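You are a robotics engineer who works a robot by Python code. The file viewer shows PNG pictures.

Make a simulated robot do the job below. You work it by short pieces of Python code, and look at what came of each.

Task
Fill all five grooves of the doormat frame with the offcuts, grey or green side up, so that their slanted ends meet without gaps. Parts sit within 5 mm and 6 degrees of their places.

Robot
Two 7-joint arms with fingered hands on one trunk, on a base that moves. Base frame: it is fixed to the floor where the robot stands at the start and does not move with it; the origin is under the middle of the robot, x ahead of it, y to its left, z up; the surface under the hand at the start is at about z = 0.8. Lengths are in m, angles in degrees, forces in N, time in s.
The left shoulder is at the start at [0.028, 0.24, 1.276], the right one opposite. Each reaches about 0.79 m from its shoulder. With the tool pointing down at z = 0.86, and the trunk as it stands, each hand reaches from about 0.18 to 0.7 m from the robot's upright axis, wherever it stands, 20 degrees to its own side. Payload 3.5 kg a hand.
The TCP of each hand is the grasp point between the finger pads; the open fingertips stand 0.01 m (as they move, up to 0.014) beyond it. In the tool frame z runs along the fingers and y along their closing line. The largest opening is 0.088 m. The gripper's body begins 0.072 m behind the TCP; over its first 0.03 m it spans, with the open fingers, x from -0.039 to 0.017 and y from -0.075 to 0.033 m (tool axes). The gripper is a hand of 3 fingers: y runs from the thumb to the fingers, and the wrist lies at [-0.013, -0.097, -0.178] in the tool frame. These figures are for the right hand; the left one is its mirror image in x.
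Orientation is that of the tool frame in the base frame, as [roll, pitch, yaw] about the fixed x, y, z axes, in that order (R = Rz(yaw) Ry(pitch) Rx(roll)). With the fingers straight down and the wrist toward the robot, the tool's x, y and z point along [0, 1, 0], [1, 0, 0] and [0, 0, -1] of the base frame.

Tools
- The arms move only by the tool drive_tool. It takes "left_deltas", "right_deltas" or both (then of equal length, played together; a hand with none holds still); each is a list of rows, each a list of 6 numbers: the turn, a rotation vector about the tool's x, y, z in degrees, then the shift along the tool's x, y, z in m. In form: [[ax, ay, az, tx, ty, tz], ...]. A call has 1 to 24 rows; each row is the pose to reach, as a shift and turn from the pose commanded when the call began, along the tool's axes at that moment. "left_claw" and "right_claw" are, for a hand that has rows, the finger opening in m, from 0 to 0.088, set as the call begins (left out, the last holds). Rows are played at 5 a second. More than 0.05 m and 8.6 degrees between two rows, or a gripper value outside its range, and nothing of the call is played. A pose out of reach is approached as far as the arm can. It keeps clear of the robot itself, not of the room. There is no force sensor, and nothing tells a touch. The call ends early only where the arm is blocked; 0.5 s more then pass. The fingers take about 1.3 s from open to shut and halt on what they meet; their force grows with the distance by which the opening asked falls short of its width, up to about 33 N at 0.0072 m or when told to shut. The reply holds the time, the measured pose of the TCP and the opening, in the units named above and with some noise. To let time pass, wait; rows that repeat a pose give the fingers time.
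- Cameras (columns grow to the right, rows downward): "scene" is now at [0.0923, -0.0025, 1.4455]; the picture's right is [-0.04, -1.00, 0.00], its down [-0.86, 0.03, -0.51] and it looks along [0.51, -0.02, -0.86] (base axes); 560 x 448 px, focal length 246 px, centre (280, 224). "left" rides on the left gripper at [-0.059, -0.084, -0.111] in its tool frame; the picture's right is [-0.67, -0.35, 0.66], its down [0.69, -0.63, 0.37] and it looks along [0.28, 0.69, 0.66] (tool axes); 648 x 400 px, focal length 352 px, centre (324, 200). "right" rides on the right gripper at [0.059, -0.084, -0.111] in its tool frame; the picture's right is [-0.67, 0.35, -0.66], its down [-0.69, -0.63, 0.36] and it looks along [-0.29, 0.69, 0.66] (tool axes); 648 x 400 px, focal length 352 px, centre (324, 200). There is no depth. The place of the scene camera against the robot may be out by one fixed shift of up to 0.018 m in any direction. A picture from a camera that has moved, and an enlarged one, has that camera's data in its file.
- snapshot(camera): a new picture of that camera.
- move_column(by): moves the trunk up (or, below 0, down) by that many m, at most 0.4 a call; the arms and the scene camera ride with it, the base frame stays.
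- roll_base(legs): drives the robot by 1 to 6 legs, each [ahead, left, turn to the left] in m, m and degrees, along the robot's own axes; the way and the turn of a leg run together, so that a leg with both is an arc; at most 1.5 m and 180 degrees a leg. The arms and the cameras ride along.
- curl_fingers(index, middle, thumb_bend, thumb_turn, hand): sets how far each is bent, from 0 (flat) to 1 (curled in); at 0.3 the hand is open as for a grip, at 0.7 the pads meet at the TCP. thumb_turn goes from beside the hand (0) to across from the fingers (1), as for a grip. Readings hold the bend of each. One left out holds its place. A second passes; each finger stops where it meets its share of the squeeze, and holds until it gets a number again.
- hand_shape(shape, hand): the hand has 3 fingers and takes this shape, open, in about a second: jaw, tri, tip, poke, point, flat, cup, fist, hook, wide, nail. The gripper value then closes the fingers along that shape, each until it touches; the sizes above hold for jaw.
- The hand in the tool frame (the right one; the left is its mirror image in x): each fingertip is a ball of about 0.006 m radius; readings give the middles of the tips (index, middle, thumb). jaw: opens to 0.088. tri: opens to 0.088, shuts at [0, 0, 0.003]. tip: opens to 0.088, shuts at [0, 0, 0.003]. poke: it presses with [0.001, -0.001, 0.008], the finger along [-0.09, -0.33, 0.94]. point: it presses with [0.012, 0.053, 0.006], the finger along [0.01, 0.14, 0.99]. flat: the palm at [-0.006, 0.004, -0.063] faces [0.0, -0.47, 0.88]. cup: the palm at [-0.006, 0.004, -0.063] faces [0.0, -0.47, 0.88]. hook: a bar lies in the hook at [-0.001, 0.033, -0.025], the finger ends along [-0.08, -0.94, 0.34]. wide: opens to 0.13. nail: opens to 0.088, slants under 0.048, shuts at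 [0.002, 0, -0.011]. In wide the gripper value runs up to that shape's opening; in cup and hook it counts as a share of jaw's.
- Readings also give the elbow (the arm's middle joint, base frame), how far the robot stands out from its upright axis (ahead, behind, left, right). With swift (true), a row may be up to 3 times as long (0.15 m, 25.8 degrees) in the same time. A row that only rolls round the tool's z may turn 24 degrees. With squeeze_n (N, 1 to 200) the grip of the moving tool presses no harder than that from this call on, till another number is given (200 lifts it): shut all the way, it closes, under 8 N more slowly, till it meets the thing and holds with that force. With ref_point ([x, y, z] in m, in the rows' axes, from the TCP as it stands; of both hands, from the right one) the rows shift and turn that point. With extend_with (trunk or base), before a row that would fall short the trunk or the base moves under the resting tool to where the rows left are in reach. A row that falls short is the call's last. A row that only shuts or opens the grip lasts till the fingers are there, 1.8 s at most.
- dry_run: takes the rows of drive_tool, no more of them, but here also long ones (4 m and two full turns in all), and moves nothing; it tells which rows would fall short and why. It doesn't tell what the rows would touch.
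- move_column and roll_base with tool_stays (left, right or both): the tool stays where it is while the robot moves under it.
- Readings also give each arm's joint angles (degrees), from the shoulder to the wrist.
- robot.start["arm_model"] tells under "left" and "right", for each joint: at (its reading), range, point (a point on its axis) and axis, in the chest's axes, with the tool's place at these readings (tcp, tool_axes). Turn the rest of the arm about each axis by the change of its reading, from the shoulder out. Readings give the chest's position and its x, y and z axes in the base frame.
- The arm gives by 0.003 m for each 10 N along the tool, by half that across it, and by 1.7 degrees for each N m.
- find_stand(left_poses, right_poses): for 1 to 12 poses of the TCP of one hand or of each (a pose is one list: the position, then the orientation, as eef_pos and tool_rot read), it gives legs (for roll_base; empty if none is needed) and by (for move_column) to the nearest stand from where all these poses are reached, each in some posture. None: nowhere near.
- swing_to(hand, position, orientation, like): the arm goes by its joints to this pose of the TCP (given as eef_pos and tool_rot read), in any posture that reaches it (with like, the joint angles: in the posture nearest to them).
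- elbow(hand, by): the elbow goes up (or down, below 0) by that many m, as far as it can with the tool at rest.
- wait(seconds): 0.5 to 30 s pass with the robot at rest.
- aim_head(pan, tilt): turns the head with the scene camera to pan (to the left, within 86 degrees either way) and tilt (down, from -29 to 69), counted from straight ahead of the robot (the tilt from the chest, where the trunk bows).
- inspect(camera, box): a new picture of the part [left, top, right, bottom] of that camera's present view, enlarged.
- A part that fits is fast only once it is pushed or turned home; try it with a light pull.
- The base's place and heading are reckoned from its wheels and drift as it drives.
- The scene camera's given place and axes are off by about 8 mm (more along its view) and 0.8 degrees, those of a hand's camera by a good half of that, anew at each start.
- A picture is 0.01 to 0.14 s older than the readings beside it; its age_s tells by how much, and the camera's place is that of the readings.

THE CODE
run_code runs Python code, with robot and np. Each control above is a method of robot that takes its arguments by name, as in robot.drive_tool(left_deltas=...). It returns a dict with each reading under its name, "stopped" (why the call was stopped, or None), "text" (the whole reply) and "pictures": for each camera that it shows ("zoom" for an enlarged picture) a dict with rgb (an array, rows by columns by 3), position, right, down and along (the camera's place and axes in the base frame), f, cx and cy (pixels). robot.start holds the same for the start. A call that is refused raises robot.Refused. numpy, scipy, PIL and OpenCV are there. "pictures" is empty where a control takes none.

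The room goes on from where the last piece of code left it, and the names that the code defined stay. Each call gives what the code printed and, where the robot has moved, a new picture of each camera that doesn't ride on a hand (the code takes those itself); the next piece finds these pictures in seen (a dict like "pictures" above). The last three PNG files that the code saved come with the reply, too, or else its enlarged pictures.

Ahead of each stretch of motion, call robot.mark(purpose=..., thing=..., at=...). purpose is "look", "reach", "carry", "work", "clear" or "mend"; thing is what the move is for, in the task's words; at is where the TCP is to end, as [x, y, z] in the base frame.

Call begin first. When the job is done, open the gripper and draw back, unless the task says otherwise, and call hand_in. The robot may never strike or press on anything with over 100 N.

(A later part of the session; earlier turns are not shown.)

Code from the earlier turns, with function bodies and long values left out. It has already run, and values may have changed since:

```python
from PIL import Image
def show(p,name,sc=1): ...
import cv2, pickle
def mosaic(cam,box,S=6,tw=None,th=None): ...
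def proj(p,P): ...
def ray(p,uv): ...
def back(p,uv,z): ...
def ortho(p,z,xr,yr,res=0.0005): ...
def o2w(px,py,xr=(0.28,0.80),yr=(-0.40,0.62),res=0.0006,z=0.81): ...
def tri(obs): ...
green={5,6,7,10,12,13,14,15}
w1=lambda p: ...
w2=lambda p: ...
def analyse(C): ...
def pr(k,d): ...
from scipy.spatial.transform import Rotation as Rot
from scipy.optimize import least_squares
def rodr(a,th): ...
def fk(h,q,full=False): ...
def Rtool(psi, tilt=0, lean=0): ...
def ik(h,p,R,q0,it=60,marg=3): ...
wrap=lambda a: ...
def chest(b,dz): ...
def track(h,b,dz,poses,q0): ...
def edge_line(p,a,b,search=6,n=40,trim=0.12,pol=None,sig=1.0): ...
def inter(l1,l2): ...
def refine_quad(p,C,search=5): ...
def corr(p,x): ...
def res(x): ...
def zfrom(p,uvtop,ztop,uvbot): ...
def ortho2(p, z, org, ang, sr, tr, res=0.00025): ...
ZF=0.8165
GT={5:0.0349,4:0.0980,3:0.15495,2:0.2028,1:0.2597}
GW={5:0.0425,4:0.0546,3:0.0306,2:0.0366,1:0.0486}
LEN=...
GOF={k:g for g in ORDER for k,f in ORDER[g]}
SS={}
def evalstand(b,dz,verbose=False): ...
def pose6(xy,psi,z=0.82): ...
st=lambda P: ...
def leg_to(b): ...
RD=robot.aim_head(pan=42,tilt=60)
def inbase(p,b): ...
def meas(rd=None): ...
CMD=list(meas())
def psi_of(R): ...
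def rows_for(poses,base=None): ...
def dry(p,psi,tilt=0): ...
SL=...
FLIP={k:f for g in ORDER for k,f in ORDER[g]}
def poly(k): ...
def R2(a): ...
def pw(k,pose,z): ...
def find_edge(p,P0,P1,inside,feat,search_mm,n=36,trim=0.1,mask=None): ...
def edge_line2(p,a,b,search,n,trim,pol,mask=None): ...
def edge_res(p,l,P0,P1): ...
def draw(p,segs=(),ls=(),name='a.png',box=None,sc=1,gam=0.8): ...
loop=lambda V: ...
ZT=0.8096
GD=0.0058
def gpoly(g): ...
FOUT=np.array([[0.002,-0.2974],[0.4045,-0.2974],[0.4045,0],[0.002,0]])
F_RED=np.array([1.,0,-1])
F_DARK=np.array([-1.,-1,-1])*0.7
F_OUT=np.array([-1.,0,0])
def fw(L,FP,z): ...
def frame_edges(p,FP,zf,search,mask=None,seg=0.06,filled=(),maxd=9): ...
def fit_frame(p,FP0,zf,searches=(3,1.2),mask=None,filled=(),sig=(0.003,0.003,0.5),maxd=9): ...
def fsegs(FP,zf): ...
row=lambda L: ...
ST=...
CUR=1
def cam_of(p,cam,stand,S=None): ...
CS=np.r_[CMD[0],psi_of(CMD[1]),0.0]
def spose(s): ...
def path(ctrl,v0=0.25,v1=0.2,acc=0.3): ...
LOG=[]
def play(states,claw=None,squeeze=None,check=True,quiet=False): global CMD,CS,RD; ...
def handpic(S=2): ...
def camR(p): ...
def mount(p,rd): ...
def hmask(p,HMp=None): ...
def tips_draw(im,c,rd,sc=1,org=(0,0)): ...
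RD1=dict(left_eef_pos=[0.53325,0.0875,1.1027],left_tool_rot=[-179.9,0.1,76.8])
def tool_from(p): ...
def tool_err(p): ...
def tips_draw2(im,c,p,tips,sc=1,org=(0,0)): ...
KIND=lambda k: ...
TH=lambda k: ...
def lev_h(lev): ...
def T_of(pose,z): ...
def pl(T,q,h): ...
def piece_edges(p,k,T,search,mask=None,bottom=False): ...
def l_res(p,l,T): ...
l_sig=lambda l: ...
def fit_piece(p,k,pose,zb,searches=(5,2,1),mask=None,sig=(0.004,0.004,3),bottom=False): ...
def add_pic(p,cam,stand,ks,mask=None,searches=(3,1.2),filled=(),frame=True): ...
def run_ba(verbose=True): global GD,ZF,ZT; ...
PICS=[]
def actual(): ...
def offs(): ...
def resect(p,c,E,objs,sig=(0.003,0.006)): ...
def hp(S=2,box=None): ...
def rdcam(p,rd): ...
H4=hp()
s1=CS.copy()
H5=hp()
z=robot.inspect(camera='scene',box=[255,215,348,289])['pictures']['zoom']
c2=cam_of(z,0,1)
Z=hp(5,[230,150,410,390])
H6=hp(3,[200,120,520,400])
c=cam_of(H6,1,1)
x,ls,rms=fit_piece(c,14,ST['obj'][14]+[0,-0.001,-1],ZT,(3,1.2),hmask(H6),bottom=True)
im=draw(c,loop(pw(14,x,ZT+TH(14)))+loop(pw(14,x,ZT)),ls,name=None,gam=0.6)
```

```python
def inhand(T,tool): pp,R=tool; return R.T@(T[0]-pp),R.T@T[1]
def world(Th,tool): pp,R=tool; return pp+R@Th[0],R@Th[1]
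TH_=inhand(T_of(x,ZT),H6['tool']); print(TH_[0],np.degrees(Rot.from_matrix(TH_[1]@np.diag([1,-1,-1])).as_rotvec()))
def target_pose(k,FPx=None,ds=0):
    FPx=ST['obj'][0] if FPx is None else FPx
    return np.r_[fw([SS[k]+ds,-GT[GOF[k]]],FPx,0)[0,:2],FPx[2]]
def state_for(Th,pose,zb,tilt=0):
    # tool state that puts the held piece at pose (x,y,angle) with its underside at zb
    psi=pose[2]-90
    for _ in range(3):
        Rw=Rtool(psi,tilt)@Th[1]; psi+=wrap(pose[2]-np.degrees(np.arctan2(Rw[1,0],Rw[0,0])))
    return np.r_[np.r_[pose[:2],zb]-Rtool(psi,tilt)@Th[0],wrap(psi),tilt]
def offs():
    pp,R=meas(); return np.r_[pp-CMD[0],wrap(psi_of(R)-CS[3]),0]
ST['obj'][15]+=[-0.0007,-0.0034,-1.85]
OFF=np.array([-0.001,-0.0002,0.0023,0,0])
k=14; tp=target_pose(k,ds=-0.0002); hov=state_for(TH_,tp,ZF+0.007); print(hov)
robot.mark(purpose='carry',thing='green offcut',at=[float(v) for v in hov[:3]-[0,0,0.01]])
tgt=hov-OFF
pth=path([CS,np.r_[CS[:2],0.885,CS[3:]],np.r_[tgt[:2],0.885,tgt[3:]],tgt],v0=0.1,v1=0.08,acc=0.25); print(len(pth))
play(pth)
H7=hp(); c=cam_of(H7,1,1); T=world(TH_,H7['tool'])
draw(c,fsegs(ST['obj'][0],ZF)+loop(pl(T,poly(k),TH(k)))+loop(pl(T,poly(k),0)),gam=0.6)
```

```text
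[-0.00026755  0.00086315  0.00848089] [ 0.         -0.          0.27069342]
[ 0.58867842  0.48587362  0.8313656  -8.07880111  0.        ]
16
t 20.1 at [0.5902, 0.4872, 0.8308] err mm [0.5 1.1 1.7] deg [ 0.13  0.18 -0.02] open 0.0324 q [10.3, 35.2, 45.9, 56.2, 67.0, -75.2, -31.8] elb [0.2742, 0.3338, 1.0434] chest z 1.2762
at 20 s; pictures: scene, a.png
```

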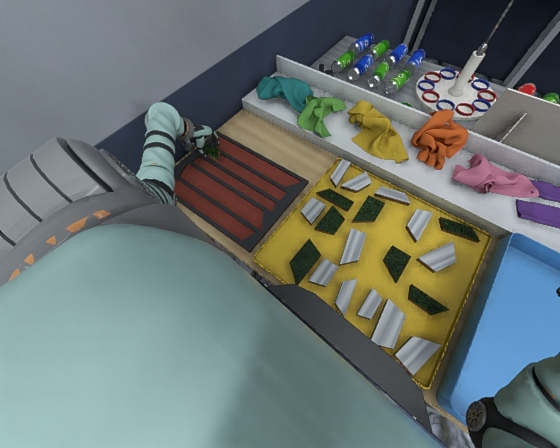

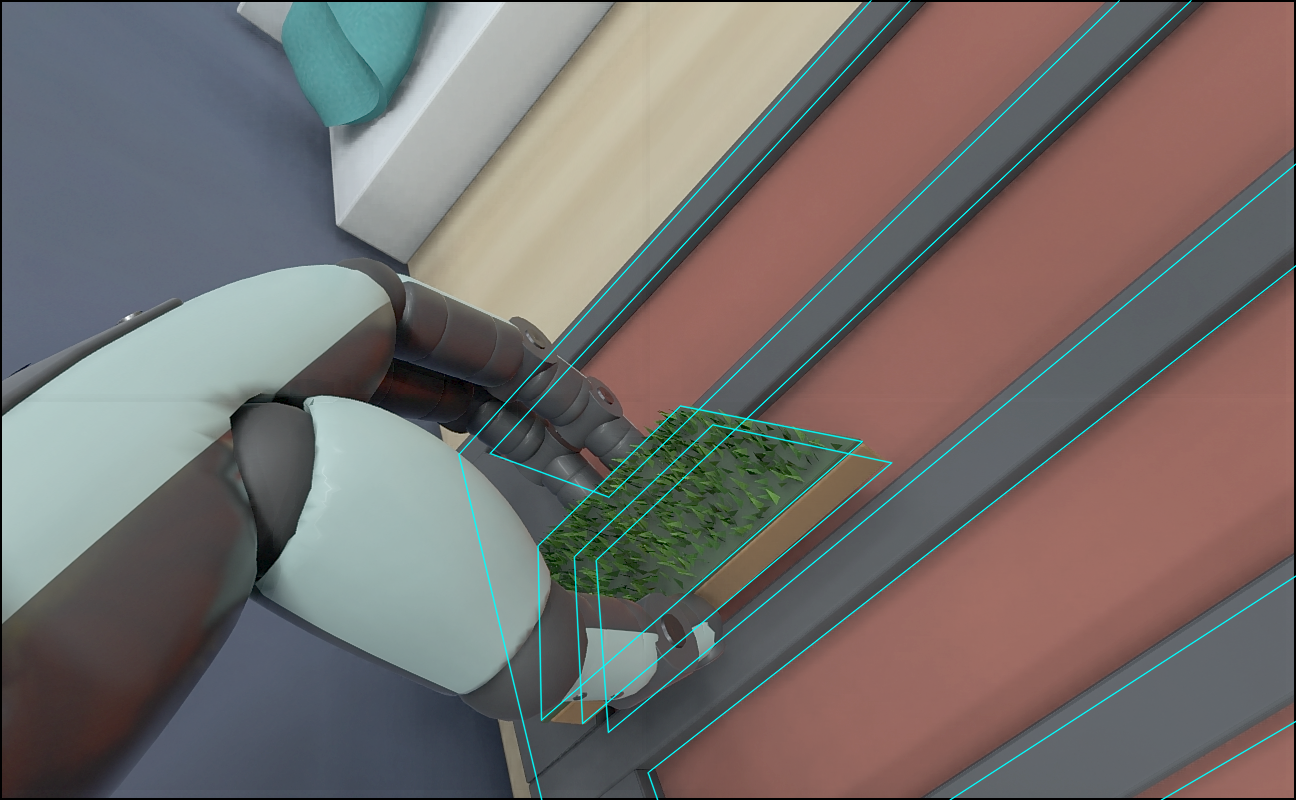

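```python
def held_mask(p,c,k,T,grow=10):
    m=np.zeros(p['rgb'].shape[:2],'uint8'); V=np.vstack([pl(T,poly(k),TH(k)+(0.004 if k in green else 0)),pl(T,poly(k),0)])
    cv2.fillConvexPoly(m,cv2.convexHull(np.rint(proj(c,V)).astype('int32')),1)
    return cv2.dilate(m,np.ones((grow,grow),'uint8'))>0
def frame_edges(p,FP,zf,search,mask=None,seg=0.05,filled=(),maxd=9):
    out=[]
    for g in [1,2,3,4,5,0]:
        Q=gpoly(g) if g else FOUT
        for i in range(4):
            q0,q1=Q[i],Q[(i+1)%4]; Ln=np.linalg.norm(q1-q0); e=(q1-q0)/Ln; ins=np.r_[R2(FP[2])@[-e[1],e[0]],0]; ns=max(1,int(round(Ln/seg)))
            for j in range(ns):
                a,b=q0+(q1-q0)*j/ns,q0+(q1-q0)*(j+1)/ns
                if any(GOF[k]==g and min(a[0],b[0])<SS[k]+LEN[k]/2000+.004 and max(a[0],b[0])>SS[k]-LEN[k]/2000-.004 for k in filled): continue
                W=fw([a,b],FP,zf); v=p['position']-W.mean(0); side=(v@ins)/v[2]
                if np.linalg.norm(v)>maxd: continue
                if g==0: c=[('t',F_OUT,8)] if side>0.02 else []
                elif side<-0.03: c=[('t',F_RED,5)]
                elif side>0.15: c=[('f',F_RED,4),('t',F_DARK,3)]
                else: c=[]
                for lev,feat,gm in c:
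                    W=fw([a,b],FP,zf-(GD if lev=='f' else 0)); n=int(np.clip(np.linalg.norm(np.diff(proj(p,W),axis=0))/3,20,80))
                    l=find_edge(p,W[0],W[1],ins,feat,search,n=n,trim=0.03 if ns>1 else 0.08,mask=mask)
                    if l and l['frac']>0.7 and l['s']<0.6 and l['G']>gm and l['n']>=8: l.update(q0=a,q1=b,lev=lev,g=g,i=i); out.append(l)
    return out
HM=[(0,375),(60,345),(175,288),(260,260),(350,250),(400,262),(460,285),(535,305),(565,345),(620,378),(655,430),(645,475),(605,515),(560,545),(565,580),(640,590),(715,595),(745,650),(725,700),(620,750),(520,745),(450,715),(255,615),(150,810),(0,810)]
def setcam(P,rd): q=rdcam(P['p'],rd); P['p']=q
setcam(PICS[1],robot.start); setcam(PICS[4],RD1); setcam(PICS[7],LOG[0][1])
add_pic(H5,1,1,(13,16,17,18,19,20),mask=hmask(H5),frame=False,searches=(2,1.2))
mk=hmask(H7)|held_mask(H7,c,k,T)
c,E=add_pic(H7,1,1,(),mask=mk,searches=(3.5,2,1)); print(len(E),[(l['g'],l['i'],l['lev']) for l in E if l['i'] in(1,3)])
run_ba()
c=corr(cam_of(H7,1,1),PICS[-1]['d'])
draw(c,fsegs(ST['obj'][0],ZF),E,gam=0.6)
from collections import defaultdict
def frame_resid():
    D=defaultdict(list)
    for P in PICS:
        c=corr(cam_of(P['p'],P['cam'],P['stand']),P['d']); x=ST['obj'][0]
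        if P['stand']!=CUR: o=ST['stand'][P['stand']]; x=np.r_[R2(-o[2])@(x[:2]-[0.5,0.1]-o[:2])+[0.5,0.1],x[2]-o[2]]
        for l in P['E']:
            if l['obj']==0:
                W=back(c,np.array([l['a'],l['b']]),ZF-(GD if l['lev']=='f' else 0))[:,:2]; Lc=(W-x[:2])@R2(x[2])/(1+ST['sc'][0]); e=l['q1']-l['q0']; e/=np.linalg.norm(e)
                D[(l['g'],l['i'],l['lev'])].append(((Lc-l['q0'])@[-e[1],e[0]]).mean()*1e3)
    for k_ in sorted(D): print(k_,round(np.median(D[k_]),2),len(D[k_]),end=' | ')
frame_resid()
```

```text
29 [(0, 1, 't')]
median r 0.3062171739393795
e [[ 0.27  1.87 -2.91 -0.26 -0.11  1.11]
 [ 3.43 -1.6  -2.02  0.14  0.52 -0.01]
 [ 1.11  4.78 -1.56 -0.01 -0.01  0.17]] sdL [1.39 0.81 1.4  0.05 0.05 0.06]
sh [-4.4  0.3  2.7] z [0.8072 0.0165 0.0122 0.8149 0.0062 0.0022 0.0011] [0.0021 0.0001 0.0001 0.0021 0.     0.0001 0.0001] sc [ 0.00375 -0.00012 -0.00021 -0.     ]
stand [[ 0.0014 -0.0019 -0.1331]
 [ 0.      0.     -0.    ]
 [ 0.     -0.      0.    ]] frame [ 0.3385  0.1812 81.3395] [0.0003 0.0003 0.0667]
D [[ 0.03  0.07 -0.23  0.03 -0.06 -0.03]
 [-0.03 -0.08  0.14 -0.03  0.    0.02]
 [ 0.65 -0.01  0.15  0.02  0.1  -0.06]]
(0, 0, 't') -0.03 26 | (0, 1, 't') -0.35 10 | (1, 0, 'f') -0.04 24 | (1, 0, 't') -0.05 24 | (1, 1, 'f') 0.21 1 | (1, 1, 't') -0.03 1 | (1, 2, 't') -0.02 20 | (1, 3, 't') -0.09 5 | (2, 0, 'f') -0.03 19 | (2, 0, 't') -0.0 20 | (2, 1, 'f') 0.36 1 | (2, 1, 't') 0.01 2 | (2, 2, 't') -0.04 19 | (2, 3, 't') -0.1 4 | (3, 0, 'f') 0.05 21 | (3, 0, 't') 0.05 20 | (3, 1, 'f') 0.36 2 | (3, 1, 't') 0.04 2 | (3, 2, 't') -0.11 19 | (3, 3, 't') -0.0 2 | (4, 0, 'f') 0.05 15 | (4, 0, 't') 0.07 14 | (4, 1, 'f') 0.22 3 | (4, 1, 't') 0.03 3 | (4, 2, 't') -0.09 18 | (4, 3, 't') 0.04 3 | (5, 0, 'f') -0.16 18 | (5, 0, 't') -0.14 17 | (5, 1, 'f') 0.27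 2 | (5, 1, 't') -0.19 2 | (5, 2, 't') 0.03 16 | (5, 3, 't') 0.03 4 |
at 20 s; pictures: a.png
```

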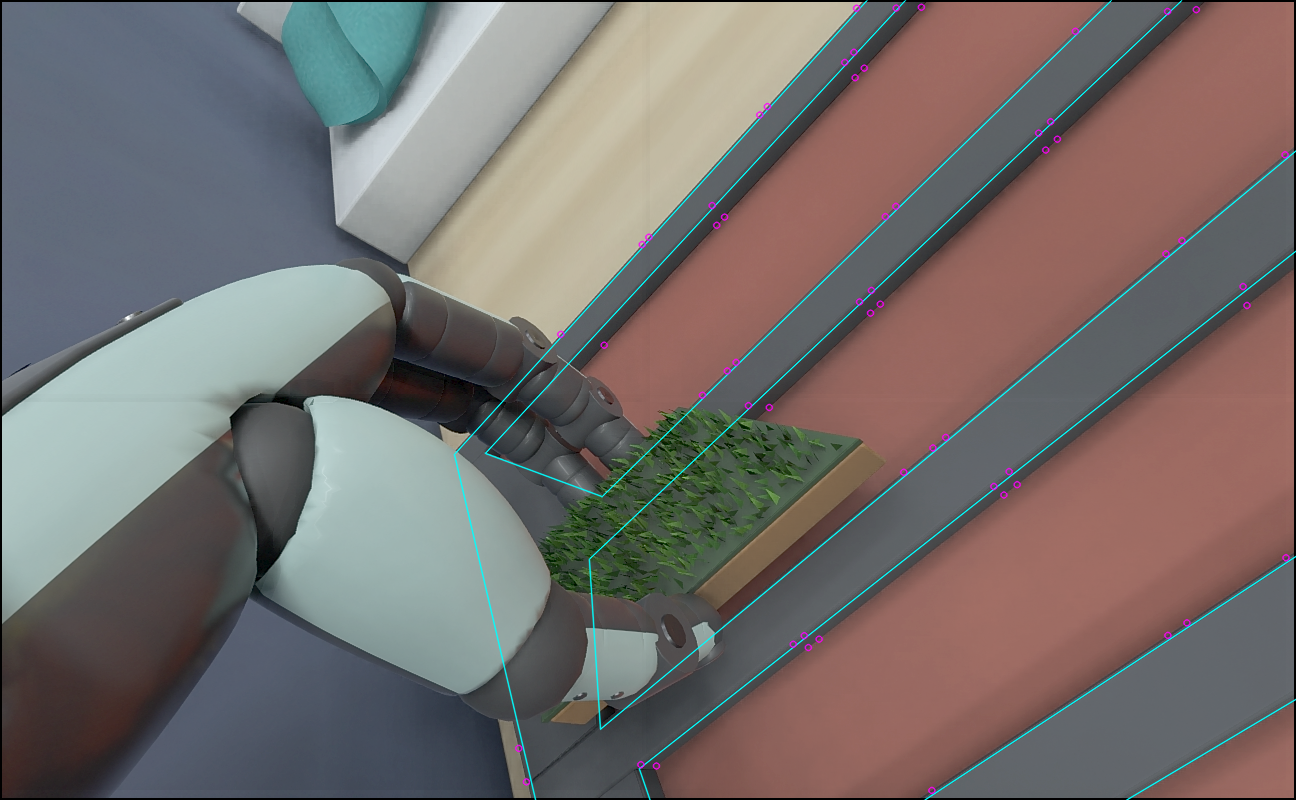

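```python
DW,DL=0.00024,0.0017
def poly(k):
    w=GW[GOF[k]]-DW; L=LEN[k]/1000-DL; sm,sp=SL[k][::-1] if FLIP[k] else SL[k]
    return np.array([[-L/2-sm*w/2,-w/2],[L/2-sp*w/2,-w/2],[L/2+sp*w/2,w/2],[-L/2+sm*w/2,w/2]])
FOUT=np.array([[0.002,-0.2974],[0.40485,-0.2974],[0.40485,0],[0.002,0]])
for P in PICS:
    for l in P['E']:
        if l['obj']: l['q0'],l['q1']=poly(l['obj'])[l['i']],poly(l['obj'])[(l['i']+1)%4]
        elif l['g']==0 and l['i']==1: l['q0']=np.r_[0.40485,l['q0'][1]]; l['q1']=np.r_[0.40485,l['q1'][1]]
ST['sc'][1:3]=0; ob15=ST['obj'][15].copy(); run_ba()
SC=lambda:1+ST['sc'][0]
def fw(L,FP,z): L=np.atleast_2d(L); return np.c_[SC()*L@R2(FP[2]).T+FP[:2],np.full(len(L),z)]
def pl(T,q,h): q=np.atleast_2d(q); return np.c_[q*SC(),np.full(len(q),h)]@T[1].T+T[0]
pw=lambda k,pose,z:pl(T_of(pose,0),poly(k),z)
def fit_held(p,c,k,T0,mask,searches=(1.5,0.8),sig=(0.0006,0.0006,0.0004,0.012,0.012,0.02)):
    mkT=lambda d:(T0[0]+T0[1]@d[:3],T0[1]@Rot.from_rotvec(d[3:]).as_matrix()); d=np.zeros(6)
    for se in searches:
        ls=piece_edges(c,k,mkT(d),se,mask)+held_bottom(c,k,mkT(d),se,mask)
        def f(d): T=mkT(d); return np.r_[np.concatenate([l_res(c,l,T)/(l_sig(l)*0.5) for l in ls]),d/sig]
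        s=least_squares(f,d,loss='soft_l1',x_scale=[1e-3]*3+[1e-2]*3); d=s.x
    return mkT(d),d,ls,[(l['i'],l['lev'],np.round(l_res(c,l,mkT(d)),2).tolist()) for l in ls]
def held_bottom(c,k,T,se,mask):
    out=[]; Q=poly(k)
    for i in range(4):
        q0,q1=Q[i],Q[(i+1)%4]; e=(q1-q0)/np.linalg.norm(q1-q0); ins=T[1]@[-e[1],e[0],0]
        v=c['position']-pl(T,(q0+q1)/2,TH(k))[0]; side=-(v@ins)/(v@T[1][:,2])
        if side<0.3: continue
        W=pl(T,[q0,q1],0); l=find_edge(c,W[0],W[1],ins,np.array([0,1.,-1]),se,n=48,trim=0.06,mask=mask)
        if l and l['frac']>0.6 and l['s']<0.8 and l['G']>2: l.update(i=i,q0=q0,q1=q1,lev='b'); out.append(l)
    return out
def grasp_fit(p,k,guess):
    c=cam_of(p,1,CUR); x,ls,rms=fit_piece(c,k,guess,ZT,(3,1.2),hmask(p),bottom=True)
    return inhand(T_of(x,ZT),p['tool']),x,ls,rms
TH_,x,ls,rms=grasp_fit(H6,14,ST['obj'][14]); print(TH_[0],x,rms)
def over_groove(p,k,Th,filled,FPx=None,name='a.png',ds=0):
    FPx=ST['obj'][0] if FPx is None else FPx
    c=cam_of(p,1,CUR); T0=world(Th,p['tool']); hm=hmask(p)
    T,d,ls,info=fit_held(p,c,k,T0,hm); print(' slip mm',np.round(d[:3]*1e3,2),'deg',np.round(np.degrees(d[3:]),2),info)
    mk=hm|held_mask(p,c,k,T)
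    for j in filled: 
        Tj=T_of(PLACED[j],ZF-GD)
        if ((pl(Tj,poly(j),0)-c['position'])@c['along']).min()>0.03: mk=mk|held_mask(p,c,j,Tj,6)
    x,E,rms=fit_frame(c,FPx,ZF,(3,1.5),mk,filled,maxd=0.35); E=[dict(l,obj=0) for l in E]
    cc=corr(c,np.zeros(6)); Rz=Rot.from_euler('z',FPx[2]-x[2],degrees=True).as_matrix()
    cc['position']=Rz@(c['position']-np.r_[x[:2],0])+np.r_[FPx[:2],0]
    for n_ in('right','down','along'): cc[n_]=Rz@c[n_]
    for se in (1.2,0.7):
        E=[dict(l,obj=0) for l in frame_edges(cc,FPx,ZF,se,mk,filled=filled,maxd=0.35)]
        NE=[]
        for j in filled:
            if np.linalg.norm(PLACED[j][:2]-T[0][:2])<0.13:
                Tj=T_of(PLACED[j],ZF-GD); NE+=[dict(l,obj=j) for l in piece_edges(cc,j,Tj,se,hm|held_mask(p,c,k,T)) if l['i'] in(1,3)]
        def f(dd):
            c3=dcam(c,dd,T[0]); r=[edge_res(c3,l,*fw([l['q0'],l['q1']],FPx,ZF-(GD if l['lev']=='f' else 0)))/np.hypot(.08,.35/l['ppm']) for l in E]
            return np.r_[np.concatenate(r),dd/[.002,.002,.001,.002,.002,.004]]
        d0=np.r_[(Rz@(T[0]-np.r_[x[:2],0])+np.r_[FPx[:2],0])-T[0],0,0,np.radians(FPx[2]-x[2])] if se==1.2 else s.x
        s=least_squares(f,d0,loss='cauchy',f_scale=2,x_scale=1e-3); cc=dcam(c,s.x,T[0])
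    sd=np.sqrt(np.diag(np.linalg.inv(s.jac.T@s.jac)))
    Rd=Rot.from_rotvec(s.x[3:]).as_matrix(); Tw=(T[0]+s.x[:3],Rd@T[1])
    tp=target_pose(k,FPx,ds); ang=np.degrees(np.arctan2(Tw[1][1,0],Tw[1][0,0]))
    err=np.r_[Tw[0][:2]-tp[:2],Tw[0][2]-ZF,wrap(ang-tp[2])]; loc=err[:2]@R2(FPx[2])
    tilt=np.degrees([Tw[1][2,0],Tw[1][2,1]])
    print(' cam corr mm',np.round(s.x[:3]*1e3,2),np.round(np.degrees(s.x[3:]),2),'sd',np.round(sd[:3]*1e3,2),'edges',len(E),[(l['g'],l['i']) for l in E if l['i'] in(1,3)],'medr',round(np.median(abs(s.fun[:-6])),2))
    print(' piece-target: along %.2f across %.2f mm, underside above rib %.2f mm, yaw %.2f, tilt'%(loc[0]*1e3,loc[1]*1e3,err[2]*1e3,err[3]),np.round(tilt,2))
    nb=[(l['obj'],l['i'],l['lev'],np.round(l_res(cc,l,T_of(PLACED[l['obj']],ZF-GD)),2).tolist()) for l in NE]
    if nb: print(' neighbours',nb)
    if name: draw(cc,fsegs(FPx,ZF)+loop(pl(Tw,poly(k),TH(k)))+loop(pl(Tw,poly(k),0)),E+ls+NE,name,gam=0.6)
    return dict(err=err,loc=loc,Th=inhand(T,p['tool']),dd=s.x,E=E,cc=cc,Tw=Tw)
def dcam(c,dd,piv):
    Rd=Rot.from_rotvec(dd[3:]).as_matrix(); q=dict(c); q['position']=piv+dd[:3]+Rd@(c['position']-piv)
    for n_ in('right','down','along'): q[n_]=Rd@c[n_]
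    return q
PLACED={}
G=over_groove(H7,14,TH_,[],ds=-0.0002)
```

```text
median r 0.30424338349203595
e [[ 0.32  1.98 -2.95 -0.26 -0.12  1.12]
 [ 3.33 -1.59 -1.95  0.14  0.52 -0.  ]
 [ 1.    4.7  -1.57 -0.01 -0.01  0.17]] sdL [1.39 0.81 1.4  0.05 0.05 0.06]
sh [-4.1  0.3  2.6] z [0.8073 0.0165 0.0122 0.8151 0.0061 0.0022 0.0011] [0.0021 0.0001 0.0001 0.0021 0.     0.0001 0.0001] sc [ 0.00334 -0.       0.00002  0.     ]
stand [[ 0.0015 -0.0021 -0.1323]
 [ 0.      0.     -0.    ]
 [-0.      0.      0.    ]] frame [ 0.3386  0.1812 81.3334] [0.0003 0.0003 0.0667]
D [[ 0.02  0.07 -0.25  0.03 -0.06 -0.03]
 [-0.05 -0.09  0.13 -0.03 -0.    0.02]
 [ 0.57  0.02  0.13  0.01  0.1  -0.06]]
[-0.00169238  0.00015654  0.00941028] [ 0.39700478  0.10712197 -9.89213906] 0.07103774158866419
 slip mm [ 0.15 -0.13 -0.  ] deg [-0.51  0.03  0.69] [(2, 'Gl', [0.01, 0.02]), (3, 'G', [0.01, -0.03]), (2, 'b', [-0.06, -0.12])]
 cam corr mm [-0.24 -0.45 -0.73] [-0.12  0.03 -0.02] sd [0.11 0.22 0.14] edges 28 [(0, 1)] medr 0.21
 piece-target: along -0.99 across 0.79 mm, underside above rib 5.58 mm, yaw 0.74, tilt [-0.06 -0.3 ]
at 20 s; pictures: a.png
```

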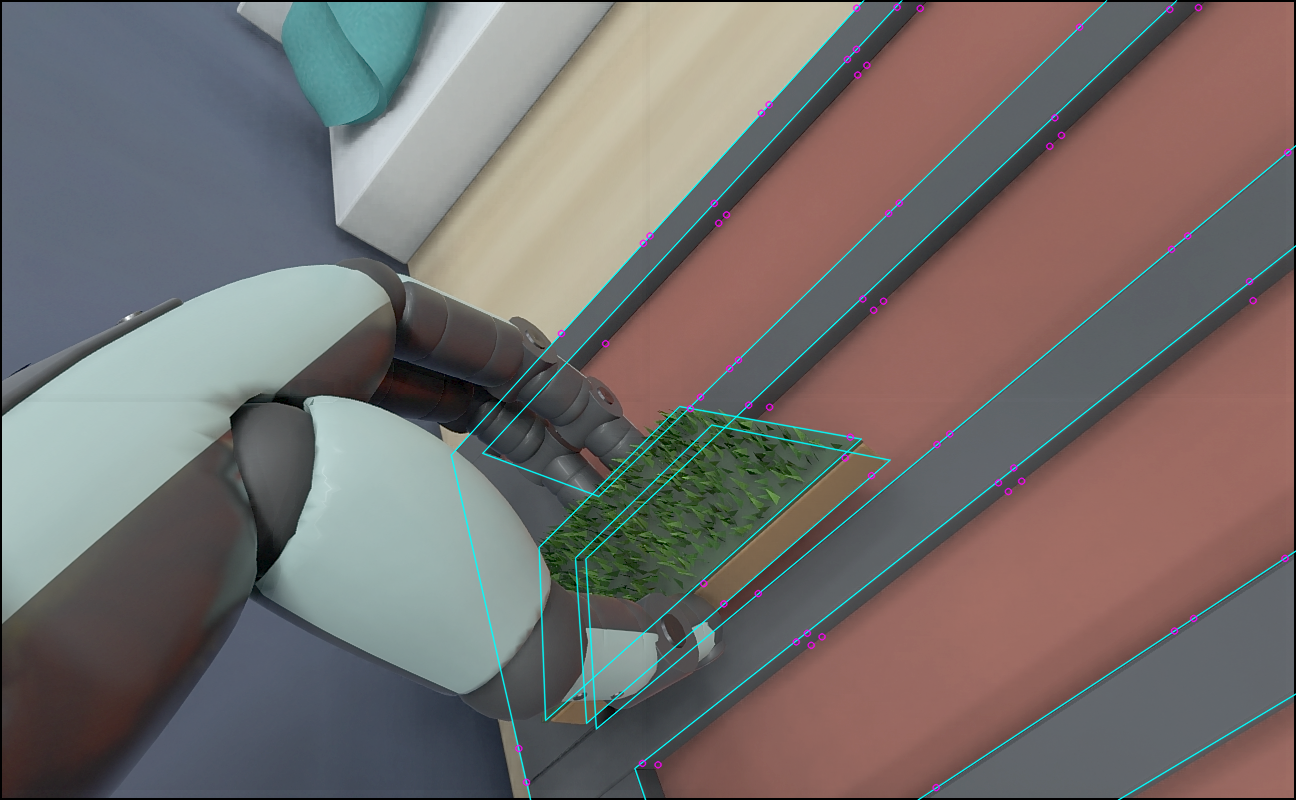

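```python
def corrected(G,h):
    # commanded state that removes the measured error, underside at h above the rib top
    s=CS.copy(); e=G['err']; r=(meas()[1]@G['Th'][0])[:2]
    s[:2]+=-e[:2]-(R2(-e[3])@r-r); s[3]-=e[3]; s[2]+=h-e[2]; return s
s1=corrected(G,0.0012)
play([s1+[0,0,0.002,0,0],s1])
H8=hp(); G=over_groove(H8,14,G['Th'],[],ds=-0.0002)
```

```text
t 21.3 at [0.5899, 0.4883, 0.8271] err mm [-0.7  1.4  2.4] deg [-0.17  0.23  0.02] open 0.0324 q [10.9, 35.7, 45.8, 54.0, 67.5, -74.7, -33.9] elb [0.277, 0.3304, 1.048] chest z 1.2762
 slip mm [ 0.08 -0.07 -0.  ] deg [-0.22 -0.12  0.09] [(2, 'Gl', [0.0, 0.01]), (3, 'G', [0.02, -0.04]), (2, 'b', [-0.03, -0.06])]
 cam corr mm [ 0.95 -0.74 -0.92] [ 0.14  0.08 -0.19] sd [0.11 0.22 0.15] edges 28 [(0, 1)] medr 0.43
 piece-target: along -0.03 across -0.03 mm, underside above rib 1.70 mm, yaw -0.04, tilt [ 0.01 -0.44]
at 21 s; pictures: scene, a.png
```

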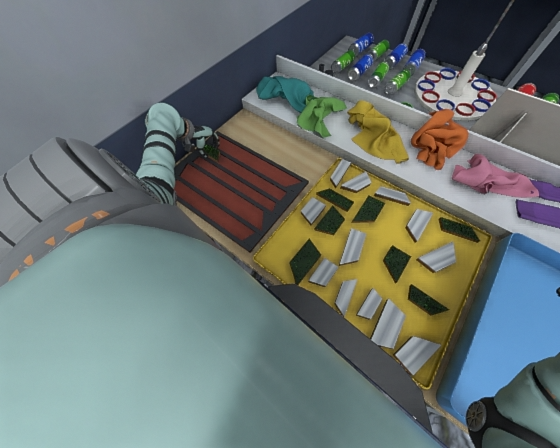

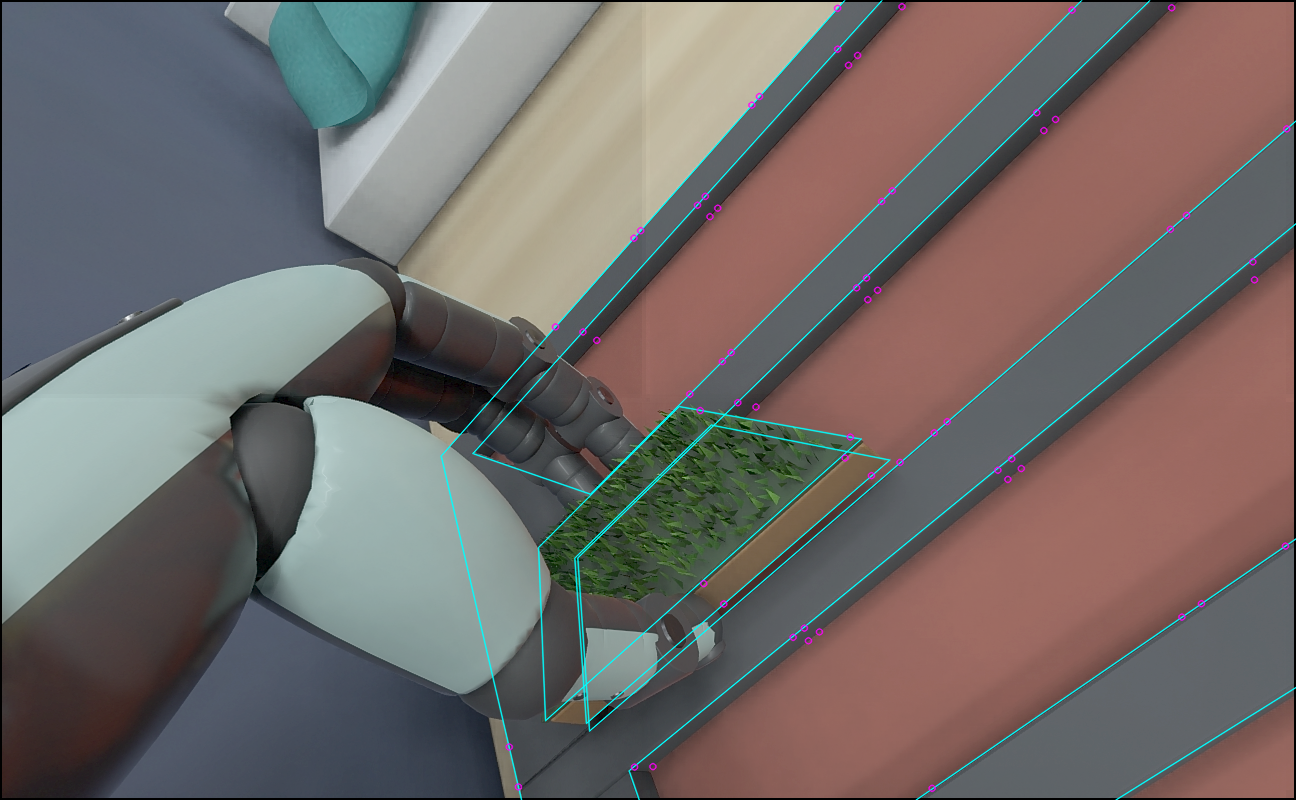

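```python
s2=corrected(G,-0.0045)
play([s2+[0,0,0.003,0,0],s2+[0,0,0.001,0,0],s2])
H9=hp(); G9=over_groove(H9,14,G['Th'],[],ds=-0.0002); print(RD['left_fingertips'],CS)
```

```text
t 22.3 at [0.5905, 0.4867, 0.8232] err mm [-0.1 -0.3  4.7] deg [-0.08  0.11 -0.02] open 0.0324 q [11.1, 35.6, 45.8, 53.0, 67.4, -73.7, -35.0] elb [0.2764, 0.3307, 1.0468] chest z 1.2762
 slip mm [ 0.2  -0.56  0.04] deg [-1.69 -0.38  0.19] [(2, 'Gl', [0.01, 0.04]), (3, 'G', [0.08, -0.14]), (2, 'b', [-0.26, -0.34])]
 cam corr mm [ 0.28  0.1  -1.17] [ 0.11  0.07 -0.18] sd [0.11 0.22 0.14] edges 29 [(0, 1)] medr 0.44
 piece-target: along -0.57 across -0.65 mm, underside above rib -2.41 mm, yaw 0.17, tilt [ 0.46 -2.24]
[[-0.0047, 0.0212, 0.0034], [0.01, 0.022, 0.0033], [-0.0005, -0.0225, 0.002]] [ 0.59060043  0.4869755   0.81848564 -8.78018353  0.        ]
at 22 s; pictures: scene, a.png
```

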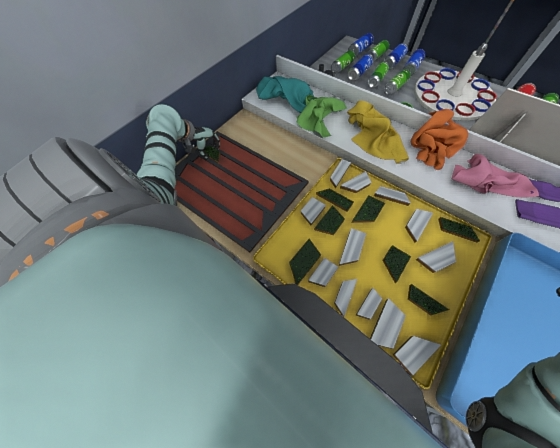

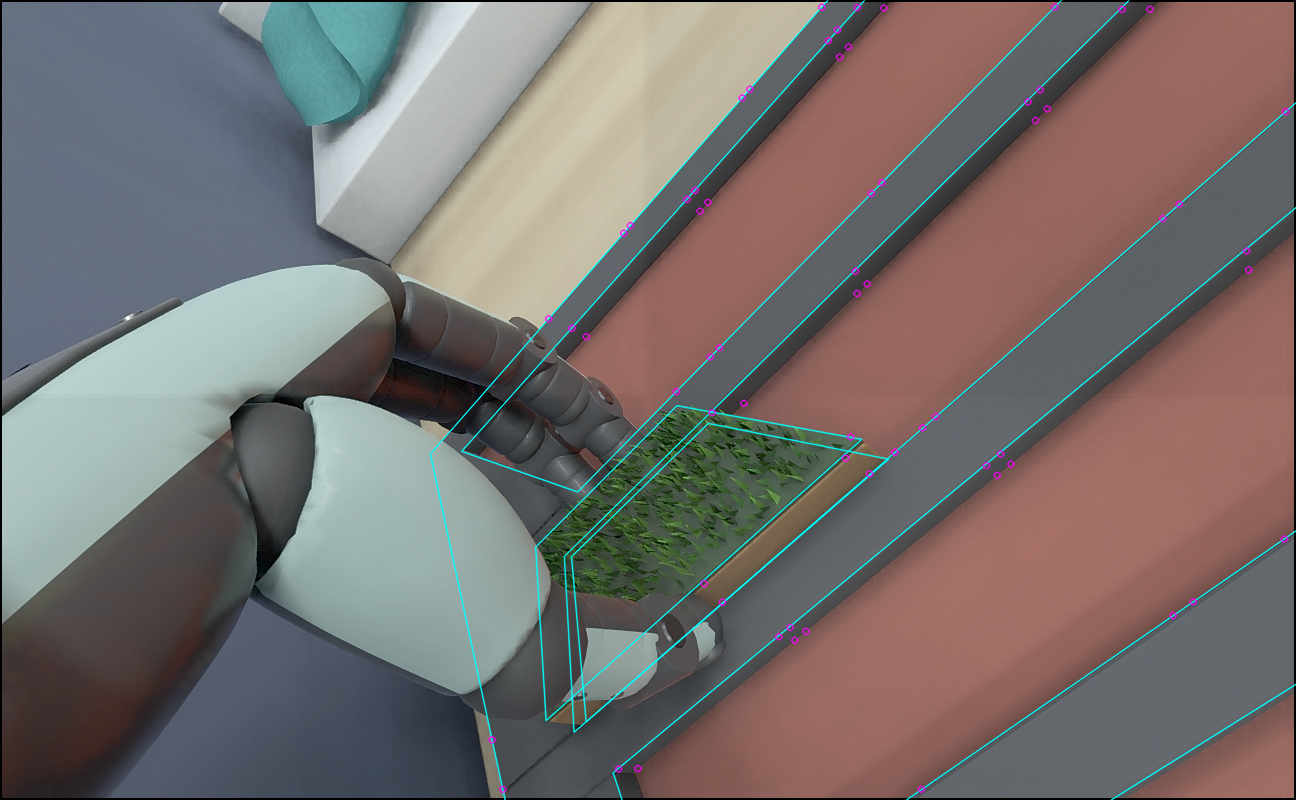

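```python
def release(k,extra=0.005,up=0.03):
    s=CS.copy(); robot.mark(purpose='clear',thing=('green' if k in green else 'grey')+' offcut',at=[float(s[0]),float(s[1]),float(s[2]+up)])
    play([s,s+[0,0,0.004,0,0],s+[0,0,0.014,0,0],s+[0,0,up,0,0]],claw=GW[GOF[k]]+extra)
def locate_cam(p,filled,FPx=None,extra_mask=None):
    FPx=ST['obj'][0] if FPx is None else FPx
    c=cam_of(p,1,CUR); mk=hmask(p); piv=p['tool'][0]
    for j in filled:
        Tj=T_of(PLACED[j],ZF-GD)
        if ((pl(Tj,poly(j),0)-c['position'])@c['along']).min()>0.03: mk=mk|held_mask(p,c,j,Tj,8)
    d=np.zeros(6); cc=c
    for se in (2.5,1.2,0.7):
        E=frame_edges(cc,FPx,ZF,se,mk,filled=filled,maxd=0.35)
        if len(E)<3: break
        def f(dd):
            c3=dcam(c,dd,piv); r=[edge_res(c3,l,*fw([l['q0'],l['q1']],FPx,ZF-(GD if l['lev']=='f' else 0)))/np.hypot(.08,.35/l['ppm']) for l in E]
            return np.r_[np.concatenate(r),dd/[.002,.002,.001,.002,.002,.004]]
        d=least_squares(f,d,loss='cauchy',f_scale=2,x_scale=1e-3).x; cc=dcam(c,d,piv)
    return cc,E,d
def check_placed(k,name='b.png'):
    p=hp(); tp=target_pose(k); PLACED.setdefault(k,tp); cc,E,d=locate_cam(p,list(PLACED))
    T0=T_of(PLACED[k],ZF-GD); hm=hmask(p); mkT=lambda d:(T0[0]+T0[1]@d[:3],T0[1]@Rot.from_rotvec(d[3:]).as_matrix()); dd=np.zeros(6)
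    for se in (2.5,1):
        ls=piece_edges(cc,k,mkT(dd),se,hm)
        def f(d): T=mkT(d); return np.r_[np.concatenate([l_res(cc,l,T)/l_sig(l) for l in ls]),d/[.002,.0006,.0003,.003,.003,.015]]
        dd=least_squares(f,dd,loss='soft_l1',x_scale=[1e-3]*3+[1e-2]*3).x
    T=mkT(dd); PLACED[k]=np.r_[T[0][:2],PLACED[k][2]+np.degrees(dd[5])]
    print(' placed',k,'along/across mm',np.round((PLACED[k]-tp)[:2]@R2(tp[2])*1e3,2),'dz',round(dd[2]*1e3,2),'yaw',round(PLACED[k][2]-tp[2],2),[(l['i'],l['lev'],np.round(l_res(cc,l,T),2).tolist()) for l in ls],'cam',np.round(d[:3]*1e3,1),[(l['g'],l['i']) for l in E if l['i'] in(1,3)])
    draw(cc,loop(pl(T,poly(k),TH(k))),ls,name,gam=0.6); return p
release(14); H10=check_placed(14)
z=robot.inspect(camera='scene',box=[180,120,250,176])['pictures']['zoom']; draw(cam_of(z,0,1),loop(pw(14,PLACED[14],ZF-GD+TH(14))),sc=2,gam=0.6)
```

```text
t 24.4 at [0.5882, 0.4872, 0.8515] err mm [-2.4  0.2  3. ] deg [-0.05  0.31 -0.02] open 0.042 q [9.4, 36.0, 45.6, 60.0, 68.8, -79.3, -28.2] elb [0.2685, 0.3361, 1.0491] chest z 1.2762
 placed 14 along/across mm [-1.    0.44] dz 0.02 yaw -0.12 [(0, 'G', [0.43, 0.05]), (2, 'Gl', [0.05, 0.04]), (3, 'G', [0.05, -0.02])] cam [ 1.7  0.2 -0.7] [(0, 1)]
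at 24 s; pictures: scene, b.png, a.png
```

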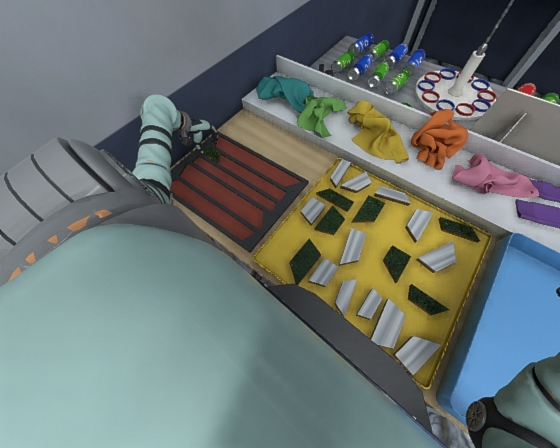

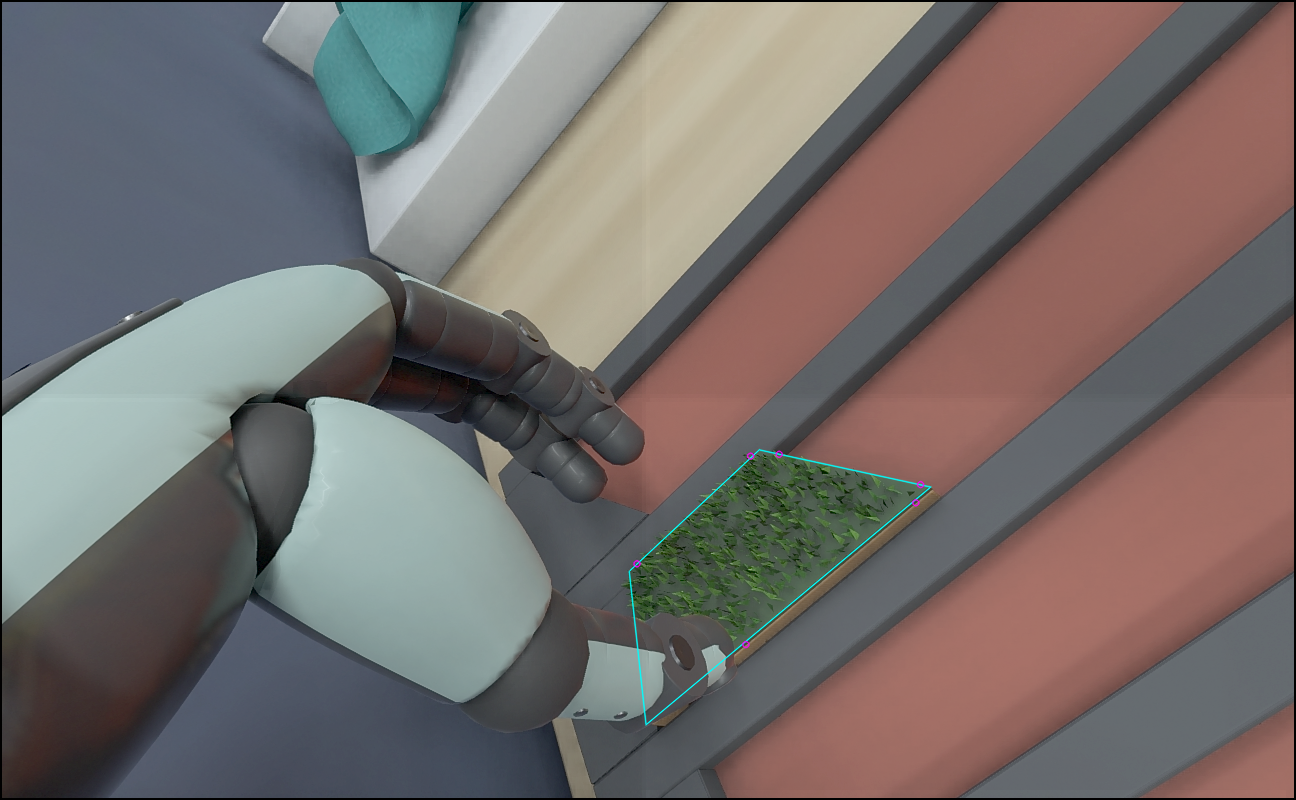

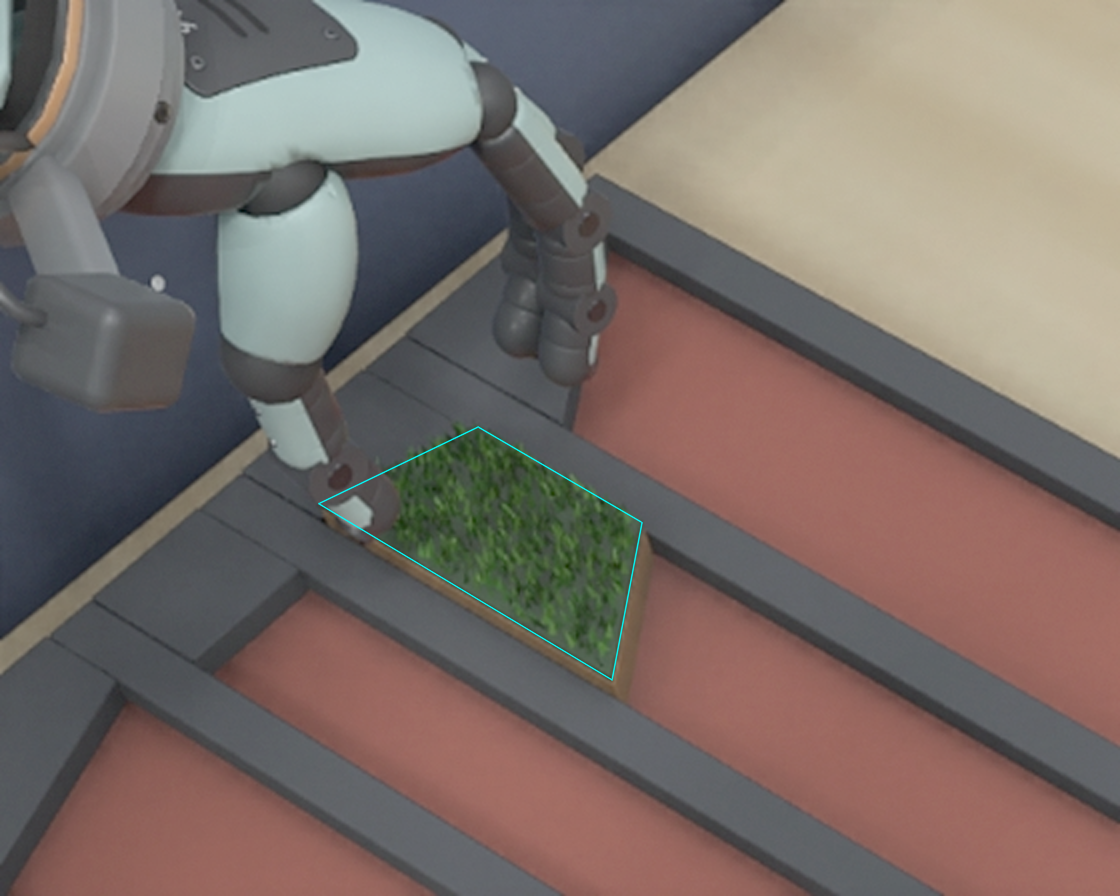

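```python
def reach_ok(b,dz,xy,ps,tilt=0,z=0.818):
    p0=np.array([0.52,0.25,0.86]); key=(b,dz)
    if key not in QC: QC[key]=track('left',b,dz,[(p0,Rtool(-8))],[20,10,10,90,40,-100,10])[0]
    p1=np.r_[xy,z]; q,e=track('left',b,dz,[(p0+(p1-p0)*t,Rtool(-8+(ps+8)*t,tilt*t)) for t in (0.33,0.66,1)],QC[key])
    return e*1e3,q
QC={}
def ev(b,dz):
    bad=[]
    for nm,k in [('p',k) for k in (2,3,4,5,8,12,13,16,17,19)]+[('t',k) for k in (4,10,9,5,2)]:
        ps=wrap(ST['obj'][k][2]-90); ps=ps if abs(ps)<150 else wrap(ps+180)
        e,q=reach_ok(b,dz,ST['obj'][k][:2],ps) if nm=='p' else reach_ok(b,dz,target_pose(k)[:2],-8.5)
        if e>1 or q[3]<15: bad.append(nm+str(k)+':%d'%e)
    return bad
for dz in (0,-0.04):
  for hd in (-15,-25,-35):
    for by in (-0.12,-0.16,-0.2,-0.24):
        a_=np.radians(-hd-8.5); prot=max(0.17*np.cos(a_)+0.085*np.sin(a_),0.154*np.cos(a_)+0.122*np.sin(a_))
        bx=0.288+0.15*by-(prot+0.025)
        print(dz,hd,round(bx,3),by,ev((bx,by,hd),dz))
for t in (10,15,20,-10,-15): print(t,dry(np.r_[ST['obj'][1][:2],0.82],wrap(ST['obj'][1][2]-90),t))
```

```text
0 -15 0.066 -0.12 ['p4:74', 'p5:65', 'p8:32', 'p12:12', 'p17:24']
0 -15 0.06 -0.16 ['p4:51', 'p5:40', 'p8:2', 'p17:5', 't10:0', 't9:12']
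0 -15 0.054 -0.2 ['p4:30', 'p5:12', 't4:14', 't10:32', 't9:43', 't5:12']
0 -15 0.048 -0.24 ['p4:17', 't4:47', 't10:62', 't9:68', 't5:44']
0 -25 0.058 -0.12 ['p4:35', 'p5:26', 'p8:0', 'p17:25']
0 -25 0.052 -0.16 ['p4:18', 'p17:6', 't10:1', 't9:4']
0 -25 0.046 -0.2 ['p4:1', 't4:19', 't10:35', 't9:37', 't5:15']
0 -25 0.04 -0.24 ['t4:52', 't10:67', 't9:66', 't5:42']
0 -35 0.053 -0.12 ['p4:3', 'p17:27']
0 -35 0.047 -0.16 ['p17:8', 't10:12', 't9:2']
0 -35 0.041 -0.2 ['t4:31', 't10:46', 't9:37', 't5:12']
0 -35 0.035 -0.24 ['t4:64', 't10:73', 't9:66', 't5:45']
-0.04 -15 0.066 -0.12 ['p4:57', 'p5:41', 'p8:42', 'p12:20', 'p17:32']
-0.04 -15 0.06 -0.16 ['p4:33', 'p5:13', 'p12:2', 'p17:14']
-0.04 -15 0.054 -0.2 ['p4:15', 't10:16', 't9:22']
-0.04 -15 0.048 -0.24 ['p4:0', 't4:31', 't10:49', 't9:54', 't5:27']
-0.04 -25 0.058 -0.12 ['p4:20', 'p12:9', 'p17:34']
-0.04 -25 0.052 -0.16 ['p4:0', 'p17:15']
-0.04 -25 0.046 -0.2 ['t4:2', 't10:18', 't9:17']
-0.04 -25 0.04 -0.24 ['t4:37', 't10:51', 't9:49', 't5:24']
-0.04 -35 0.053 -0.12 ['p17:36']
-0.04 -35 0.047 -0.16 ['p17:17']
-0.04 -35 0.041 -0.2 ['t4:15', 't10:26', 't9:17']
-0.04 -35 0.035 -0.24 ['t4:48', 't10:54', 't9:49', 't5:28']
10 every row is in reach
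15 every row is in reach
20 every row is in reach
-10 left hand would fall short: row 7, 8 (row 7: the arm is stretched; short by 0.037 m and 7.0 degrees; the last pose is in reach with the trunk moved by -0.15 m; with extend_with the robot looks for a place from which the rows are in reach)
-15 left hand would fall short: row 6, 7, 8 (row 6: the arm is stretched; short by 0.007 m and 1.0 degrees; the last pose is in reach with the trunk moved by -0.2 m; with extend_with the robot looks for a place from which the rows are in reach)
at 24 s; pictures: scene
```

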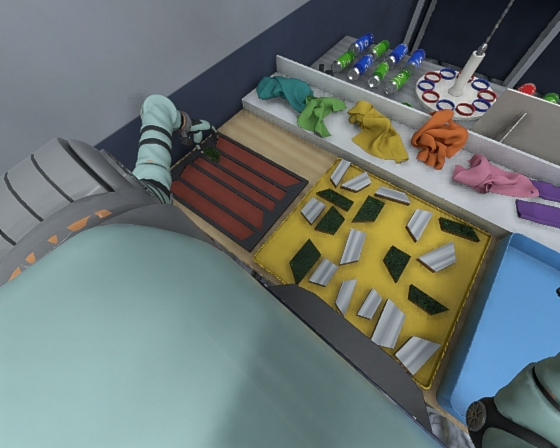

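```python
def ev2(b,dz=0):
    out=[]
    for nm,k,tl in [('p',1,0),('p',4,0),('p',5,0),('p',8,0),('p',12,0),('p',16,0),('p',17,-20),('p',17,-12),('p',19,0),('t',17,-20),('t',1,0),('t',4,0),('t',10,0),('t',9,0),('t',2,0)]:
        ps=wrap(ST['obj'][k][2]-90); ps=ps if abs(ps)<150 else wrap(ps+180)
        e,q=reach_ok(b,dz,ST['obj'][k][:2],ps,tl) if nm=='p' else reach_ok(b,dz,target_pose(k)[:2],-8.5,tl)
        out.append('%s%d:%s'%(nm,k,'X%d'%e if e>1 else 'e%d/%d'%(q[3],q[6])))
    return ' '.join(out)
for hd in (-30,-35,-40,-45):
    for by in (-0.10,-0.12,-0.14):
        a_=np.radians(-hd-8.5); prot=max(0.17*np.cos(a_)+0.085*np.sin(a_),0.154*np.cos(a_)+0.122*np.sin(a_),0.11*np.cos(a_)+0.155*np.sin(a_))
        bx=0.288+0.15*by-(prot+0.02)
        print(hd,round(bx,3),by,ev2((bx,by,hd)))
```

```text
-30 0.064 -0.1 p1:X1 p4:X26 p5:X12 p8:e26/145 p12:X6 p16:e109/152 p17:X33 p17:X32 p19:e110/-26 t17:e60/-25 t1:e52/-41 t4:e64/-46 t10:e56/-44 t9:e54/-28 t2:e119/-14
-30 0.061 -0.12 p1:X6 p4:X16 p5:e23/79 p8:e39/140 p12:e69/168 p16:e112/146 p17:X24 p17:X22 p19:e112/-28 t17:e52/-29 t1:e43/-47 t4:e56/-50 t10:e47/-49 t9:e46/-34 t2:e116/-16
-30 0.058 -0.14 p1:X12 p4:X9 p5:e35/72 p8:e47/136 p12:e73/163 p16:e114/141 p17:X15 p17:X13 p19:e114/-30 t17:e43/-33 t1:e28/-56 t4:e46/-55 t10:e35/-56 t9:e36/-41 t2:e113/-19
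-35 0.061 -0.1 p1:e28/-74 p4:X10 p5:e30/78 p8:e41/141 p12:e70/169 p16:e112/153 p17:X36 p17:X34 p19:e113/-26 t17:e59/-27 t1:e51/-43 t4:e61/-50 t10:e54/-47 t9:e54/-29 t2:e118/-16
-35 0.058 -0.12 p1:e19/-80 p4:X1 p5:e40/73 p8:e49/136 p12:e75/165 p16:e114/147 p17:X27 p17:X25 p19:e115/-28 t17:e51/-31 t1:e40/-50 t4:e52/-54 t10:e44/-52 t9:e46/-35 t2:e115/-19
-35 0.055 -0.14 p1:X3 p4:e30/148 p5:e47/68 p8:e56/132 p12:e79/160 p16:e116/142 p17:X18 p17:X15 p19:e117/-30 t17:e40/-36 t1:e21/-61 t4:e42/-59 t10:e30/-60 t9:e36/-43 t2:e112/-21
-40 0.058 -0.1 p1:e36/-71 p4:e26/154 p5:e44/73 p8:e51/136 p12:e76/167 p16:e115/154 p17:X39 p17:X36 p19:e116/-27 t17:e56/-31 t1:e48/-47 t4:e57/-54 t10:e50/-51 t9:e54/-31 t2:e117/-19
-40 0.055 -0.12 p1:e30/-75 p4:e37/147 p5:e50/69 p8:e58/132 p12:e80/162 p16:e117/149 p17:X30 p17:X27 p19:e118/-29 t17:e48/-34 t1:e35/-54 t4:e48/-58 t10:e39/-57 t9:e45/-37 t2:e114/-21
-40 0.052 -0.14 p1:e21/-81 p4:e44/141 p5:e56/65 p8:e63/128 p12:e84/157 p16:e119/144 p17:X21 p17:X18 p19:e120/-31 t17:e36/-40 t1:X2 t4:e35/-64 t10:e17/-69 t9:e34/-45 t2:e111/-24
-45 0.057 -0.1 p1:e42/-69 p4:e42/146 p5:e54/70 p8:e60/132 p12:e82/164 p16:e118/155 p17:X42 p17:X39 p19:e118/-28 t17:e53/-34 t1:e43/-51 t4:e52/-58 t10:e46/-55 t9:e52/-33 t2:e115/-22
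-45 0.054 -0.12 p1:e37/-73 p4:e49/141 p5:e59/67 p8:e65/129 p12:e85/160 p16:e120/150 p17:X34 p17:X30 p19:e120/-30 t17:e44/-38 t1:e29/-60 t4:e41/-63 t10:e32/-62 t9:e43/-40 t2:e112/-24
-45 0.051 -0.14 p1:e30/-77 p4:e54/137 p5:e63/64 p8:e70/125 p12:e89/155 p16:e122/145 p17:X25 p17:X21 p19:e122/-32 t17:e30/-45 t1:X14 t4:e22/-72 t10:X11 t9:e30/-49 t2:e109/-27
at 24 s; pictures: none, as the robot has not moved
```

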